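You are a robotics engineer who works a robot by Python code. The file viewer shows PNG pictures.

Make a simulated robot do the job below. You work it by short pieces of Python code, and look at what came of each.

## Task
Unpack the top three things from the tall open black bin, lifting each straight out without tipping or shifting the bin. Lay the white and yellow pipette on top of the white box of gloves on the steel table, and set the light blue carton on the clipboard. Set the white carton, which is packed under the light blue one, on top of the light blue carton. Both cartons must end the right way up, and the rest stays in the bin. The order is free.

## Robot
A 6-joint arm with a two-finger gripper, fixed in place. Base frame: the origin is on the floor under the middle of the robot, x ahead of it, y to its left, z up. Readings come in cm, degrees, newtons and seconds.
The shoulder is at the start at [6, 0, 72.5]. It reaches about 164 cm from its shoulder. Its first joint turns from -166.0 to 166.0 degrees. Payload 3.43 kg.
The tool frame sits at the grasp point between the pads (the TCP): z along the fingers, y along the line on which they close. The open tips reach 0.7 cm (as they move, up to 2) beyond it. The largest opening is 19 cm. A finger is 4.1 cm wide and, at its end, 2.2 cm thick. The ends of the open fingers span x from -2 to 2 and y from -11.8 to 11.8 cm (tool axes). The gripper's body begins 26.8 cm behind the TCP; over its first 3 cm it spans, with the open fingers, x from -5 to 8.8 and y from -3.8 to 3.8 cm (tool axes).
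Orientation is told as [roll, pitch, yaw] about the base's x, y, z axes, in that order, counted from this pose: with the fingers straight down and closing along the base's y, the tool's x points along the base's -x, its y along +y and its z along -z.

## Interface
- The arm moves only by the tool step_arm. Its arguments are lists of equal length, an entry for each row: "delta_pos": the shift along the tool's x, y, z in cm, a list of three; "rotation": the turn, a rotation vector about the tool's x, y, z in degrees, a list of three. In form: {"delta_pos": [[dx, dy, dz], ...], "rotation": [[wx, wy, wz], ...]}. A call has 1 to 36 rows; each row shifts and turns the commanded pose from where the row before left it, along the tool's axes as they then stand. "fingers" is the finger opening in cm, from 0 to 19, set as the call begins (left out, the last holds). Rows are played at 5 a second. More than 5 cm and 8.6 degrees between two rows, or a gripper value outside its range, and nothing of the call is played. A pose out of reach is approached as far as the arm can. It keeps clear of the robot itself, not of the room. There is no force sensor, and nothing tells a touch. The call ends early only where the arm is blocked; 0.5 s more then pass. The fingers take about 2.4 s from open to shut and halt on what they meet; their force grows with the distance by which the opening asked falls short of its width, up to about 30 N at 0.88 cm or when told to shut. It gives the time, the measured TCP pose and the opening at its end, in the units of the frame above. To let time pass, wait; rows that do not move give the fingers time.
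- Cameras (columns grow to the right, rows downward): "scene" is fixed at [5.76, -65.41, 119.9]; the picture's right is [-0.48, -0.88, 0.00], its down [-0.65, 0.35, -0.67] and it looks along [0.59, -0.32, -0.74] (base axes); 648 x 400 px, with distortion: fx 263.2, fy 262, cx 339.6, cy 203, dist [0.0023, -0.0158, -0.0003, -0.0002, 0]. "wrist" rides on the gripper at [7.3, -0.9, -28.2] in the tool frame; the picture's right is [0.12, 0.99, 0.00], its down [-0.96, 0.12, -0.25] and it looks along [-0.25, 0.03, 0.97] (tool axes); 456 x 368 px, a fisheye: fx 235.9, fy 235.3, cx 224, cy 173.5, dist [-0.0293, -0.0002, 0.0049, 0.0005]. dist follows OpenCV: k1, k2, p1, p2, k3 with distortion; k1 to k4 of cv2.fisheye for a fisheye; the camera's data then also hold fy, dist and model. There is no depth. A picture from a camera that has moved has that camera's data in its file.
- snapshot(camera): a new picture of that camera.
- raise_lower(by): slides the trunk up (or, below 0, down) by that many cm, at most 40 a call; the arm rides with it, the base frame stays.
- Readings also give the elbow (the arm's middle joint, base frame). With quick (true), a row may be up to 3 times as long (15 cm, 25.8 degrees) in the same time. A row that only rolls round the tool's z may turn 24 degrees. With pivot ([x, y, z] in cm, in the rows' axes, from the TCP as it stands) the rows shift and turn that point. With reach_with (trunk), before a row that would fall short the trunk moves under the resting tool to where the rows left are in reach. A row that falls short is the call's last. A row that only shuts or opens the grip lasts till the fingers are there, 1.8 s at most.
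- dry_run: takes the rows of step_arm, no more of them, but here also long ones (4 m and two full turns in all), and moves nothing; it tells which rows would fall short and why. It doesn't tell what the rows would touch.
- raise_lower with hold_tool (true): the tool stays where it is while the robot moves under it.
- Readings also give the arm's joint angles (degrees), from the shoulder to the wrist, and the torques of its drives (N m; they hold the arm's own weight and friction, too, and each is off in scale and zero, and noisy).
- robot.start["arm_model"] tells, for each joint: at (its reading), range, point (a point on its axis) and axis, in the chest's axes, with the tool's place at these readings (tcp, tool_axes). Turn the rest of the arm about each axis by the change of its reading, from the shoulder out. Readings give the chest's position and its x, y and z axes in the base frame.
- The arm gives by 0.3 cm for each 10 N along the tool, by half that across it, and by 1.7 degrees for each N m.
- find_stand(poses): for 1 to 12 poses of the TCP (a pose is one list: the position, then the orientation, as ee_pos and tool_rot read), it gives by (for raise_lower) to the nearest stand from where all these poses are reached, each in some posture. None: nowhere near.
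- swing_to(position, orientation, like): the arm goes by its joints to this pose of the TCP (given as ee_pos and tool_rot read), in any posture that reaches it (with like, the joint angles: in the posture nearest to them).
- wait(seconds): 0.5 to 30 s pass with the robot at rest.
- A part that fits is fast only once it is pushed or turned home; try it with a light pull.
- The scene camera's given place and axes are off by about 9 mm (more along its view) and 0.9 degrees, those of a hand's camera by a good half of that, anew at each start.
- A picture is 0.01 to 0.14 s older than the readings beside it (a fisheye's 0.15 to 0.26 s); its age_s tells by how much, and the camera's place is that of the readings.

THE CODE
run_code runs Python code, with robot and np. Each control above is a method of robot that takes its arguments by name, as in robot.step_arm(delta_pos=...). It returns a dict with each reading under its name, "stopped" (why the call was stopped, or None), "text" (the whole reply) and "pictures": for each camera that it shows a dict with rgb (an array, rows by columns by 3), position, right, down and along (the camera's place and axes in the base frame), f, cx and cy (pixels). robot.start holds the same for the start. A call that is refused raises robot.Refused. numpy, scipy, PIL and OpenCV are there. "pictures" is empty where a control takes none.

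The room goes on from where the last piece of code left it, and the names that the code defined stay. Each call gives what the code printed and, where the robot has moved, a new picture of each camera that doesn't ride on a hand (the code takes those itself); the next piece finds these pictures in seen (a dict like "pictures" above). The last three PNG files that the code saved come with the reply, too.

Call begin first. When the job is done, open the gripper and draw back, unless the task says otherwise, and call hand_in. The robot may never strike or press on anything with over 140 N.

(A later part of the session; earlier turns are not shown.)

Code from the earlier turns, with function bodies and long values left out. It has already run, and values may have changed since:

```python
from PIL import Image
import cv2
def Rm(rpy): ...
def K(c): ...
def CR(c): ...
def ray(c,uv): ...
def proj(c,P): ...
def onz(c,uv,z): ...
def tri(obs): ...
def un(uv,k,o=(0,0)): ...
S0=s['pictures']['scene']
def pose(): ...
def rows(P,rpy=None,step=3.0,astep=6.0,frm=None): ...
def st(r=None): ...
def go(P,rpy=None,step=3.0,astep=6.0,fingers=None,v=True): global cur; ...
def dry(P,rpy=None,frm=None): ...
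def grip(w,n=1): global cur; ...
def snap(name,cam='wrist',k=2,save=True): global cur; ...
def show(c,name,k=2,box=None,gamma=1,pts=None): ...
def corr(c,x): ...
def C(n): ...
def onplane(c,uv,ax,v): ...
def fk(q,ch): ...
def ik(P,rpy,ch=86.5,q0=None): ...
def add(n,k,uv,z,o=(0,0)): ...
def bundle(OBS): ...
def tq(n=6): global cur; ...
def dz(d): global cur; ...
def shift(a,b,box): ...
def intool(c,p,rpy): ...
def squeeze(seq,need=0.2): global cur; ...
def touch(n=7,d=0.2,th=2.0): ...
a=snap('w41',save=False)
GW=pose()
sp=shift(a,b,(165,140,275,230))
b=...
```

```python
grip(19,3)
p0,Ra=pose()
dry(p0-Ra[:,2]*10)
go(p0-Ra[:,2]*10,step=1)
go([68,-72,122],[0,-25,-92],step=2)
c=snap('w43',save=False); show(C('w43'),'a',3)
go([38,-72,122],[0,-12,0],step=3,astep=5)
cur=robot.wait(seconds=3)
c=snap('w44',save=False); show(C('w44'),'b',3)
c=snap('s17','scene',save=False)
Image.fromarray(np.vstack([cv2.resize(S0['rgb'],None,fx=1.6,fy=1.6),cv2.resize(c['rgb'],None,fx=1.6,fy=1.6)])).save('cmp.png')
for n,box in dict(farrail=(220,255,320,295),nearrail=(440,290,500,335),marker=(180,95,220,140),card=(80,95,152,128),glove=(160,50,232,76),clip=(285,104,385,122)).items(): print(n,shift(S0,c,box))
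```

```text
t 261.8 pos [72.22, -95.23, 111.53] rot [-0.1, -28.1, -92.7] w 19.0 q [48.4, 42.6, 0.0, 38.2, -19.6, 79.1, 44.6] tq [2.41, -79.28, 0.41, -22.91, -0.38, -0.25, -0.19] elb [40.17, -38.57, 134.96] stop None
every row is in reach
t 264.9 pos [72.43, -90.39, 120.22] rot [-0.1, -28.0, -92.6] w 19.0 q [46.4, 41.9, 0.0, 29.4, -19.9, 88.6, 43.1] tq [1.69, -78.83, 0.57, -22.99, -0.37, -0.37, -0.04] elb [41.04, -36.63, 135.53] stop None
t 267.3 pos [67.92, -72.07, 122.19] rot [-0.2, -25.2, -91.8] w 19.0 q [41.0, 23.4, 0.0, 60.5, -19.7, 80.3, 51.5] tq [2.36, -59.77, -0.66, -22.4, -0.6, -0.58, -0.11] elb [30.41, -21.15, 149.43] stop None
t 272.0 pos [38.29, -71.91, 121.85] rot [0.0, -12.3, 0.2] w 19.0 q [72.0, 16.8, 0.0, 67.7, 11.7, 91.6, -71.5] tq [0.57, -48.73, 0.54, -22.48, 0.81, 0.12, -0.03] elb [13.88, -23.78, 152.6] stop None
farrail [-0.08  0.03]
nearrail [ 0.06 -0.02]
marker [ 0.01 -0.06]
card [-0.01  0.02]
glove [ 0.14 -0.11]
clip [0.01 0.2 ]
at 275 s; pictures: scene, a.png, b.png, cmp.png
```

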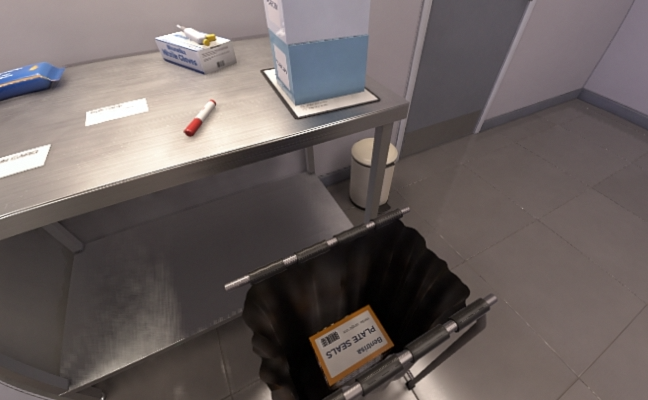

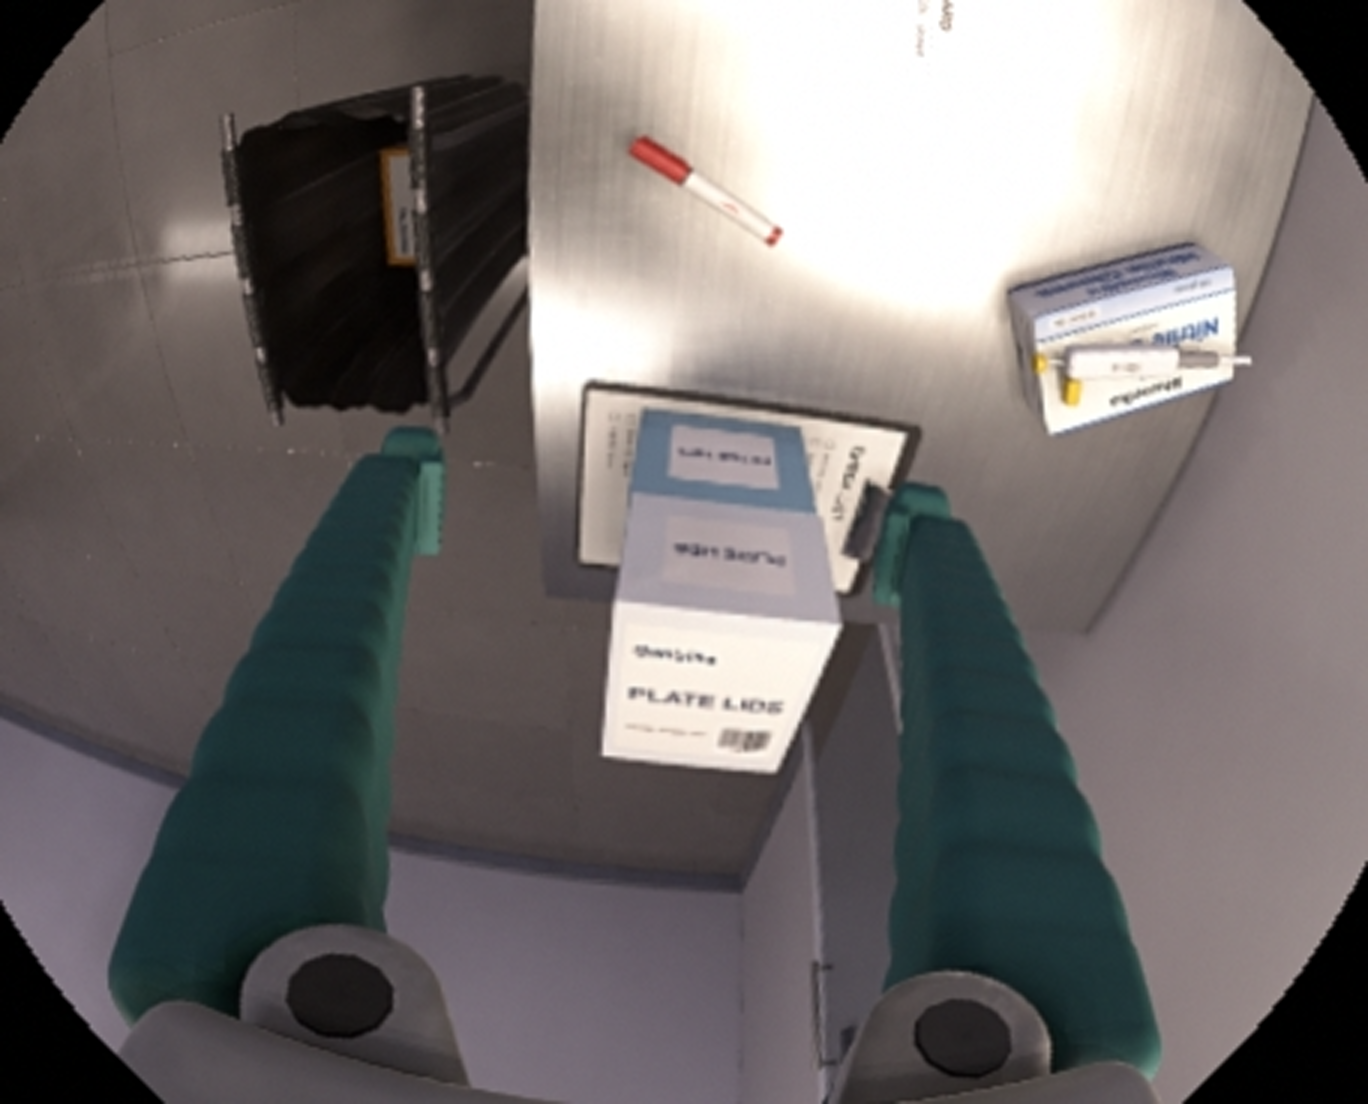

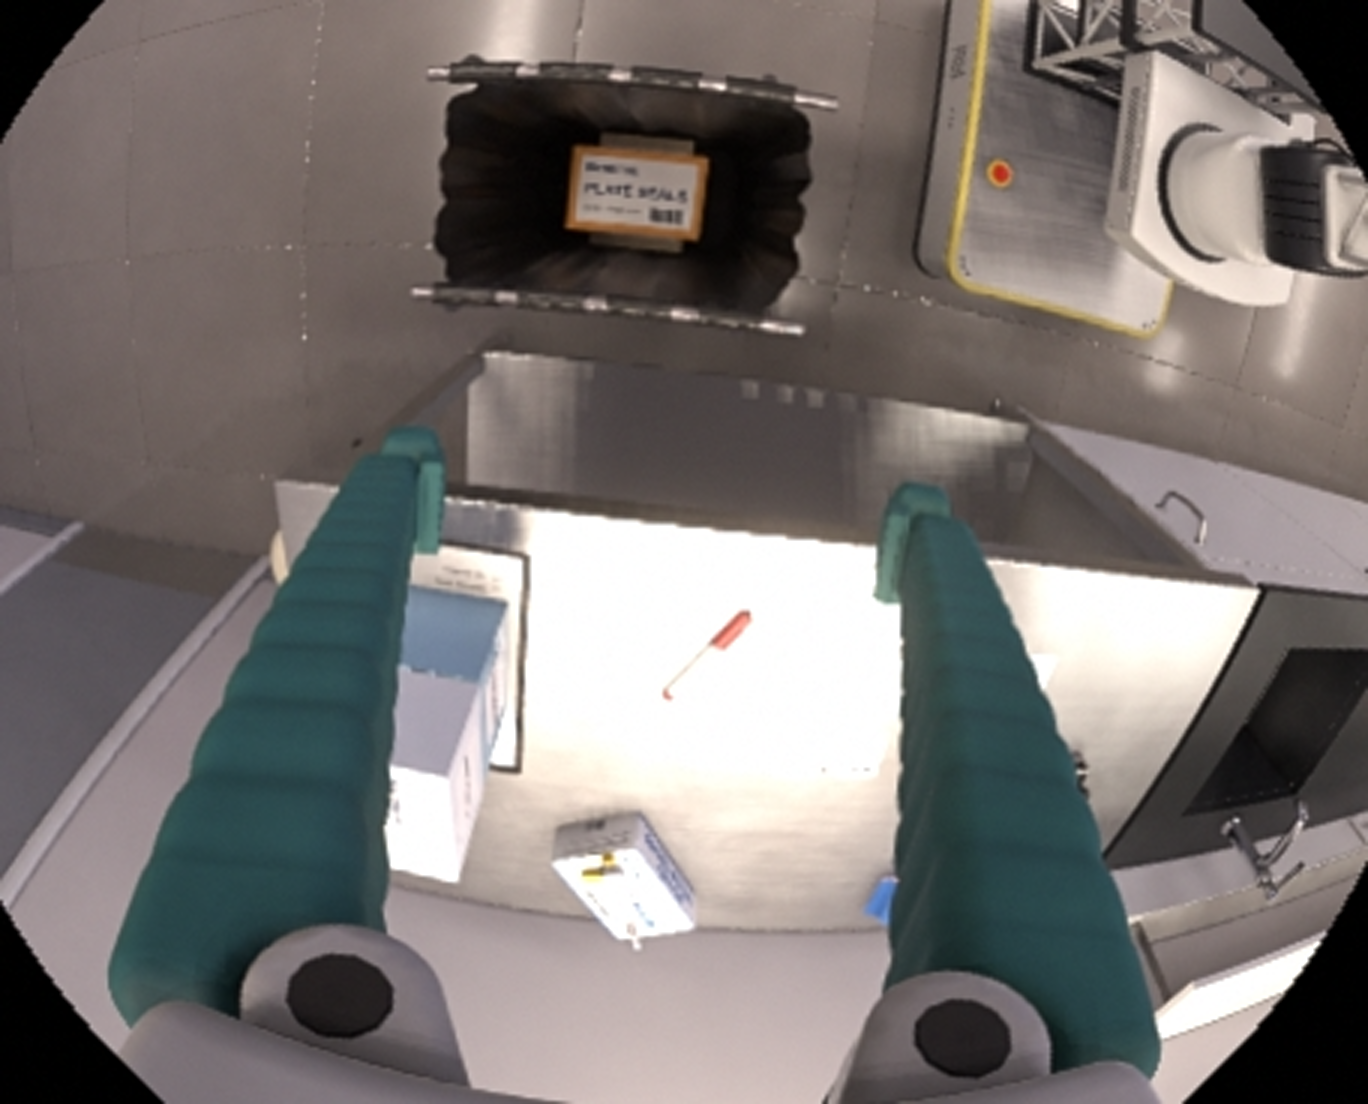

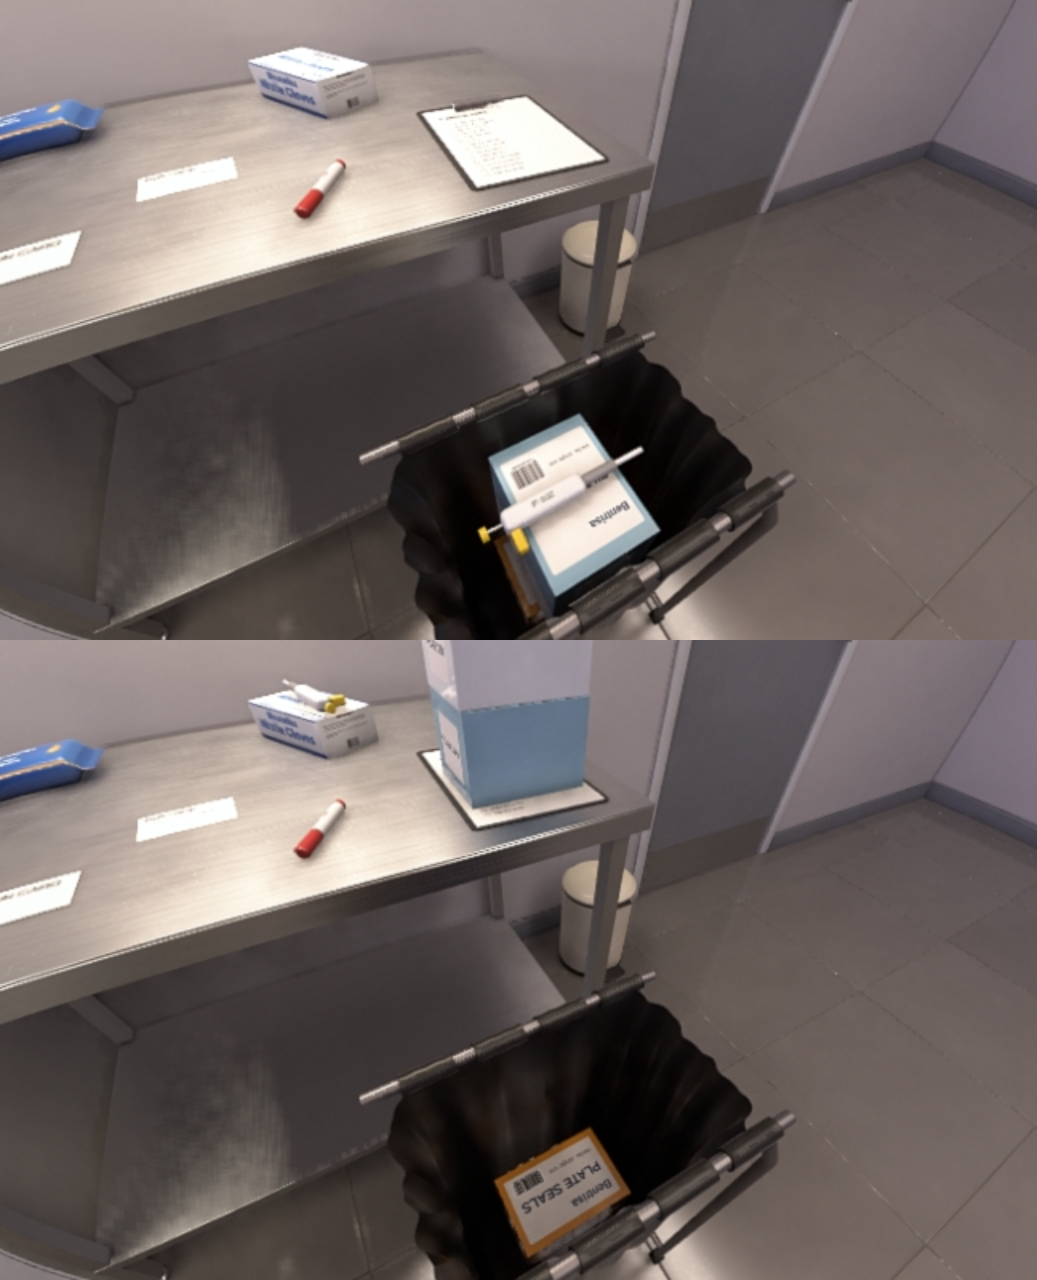

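Request:
hand_in()

```text
Handed in.
```

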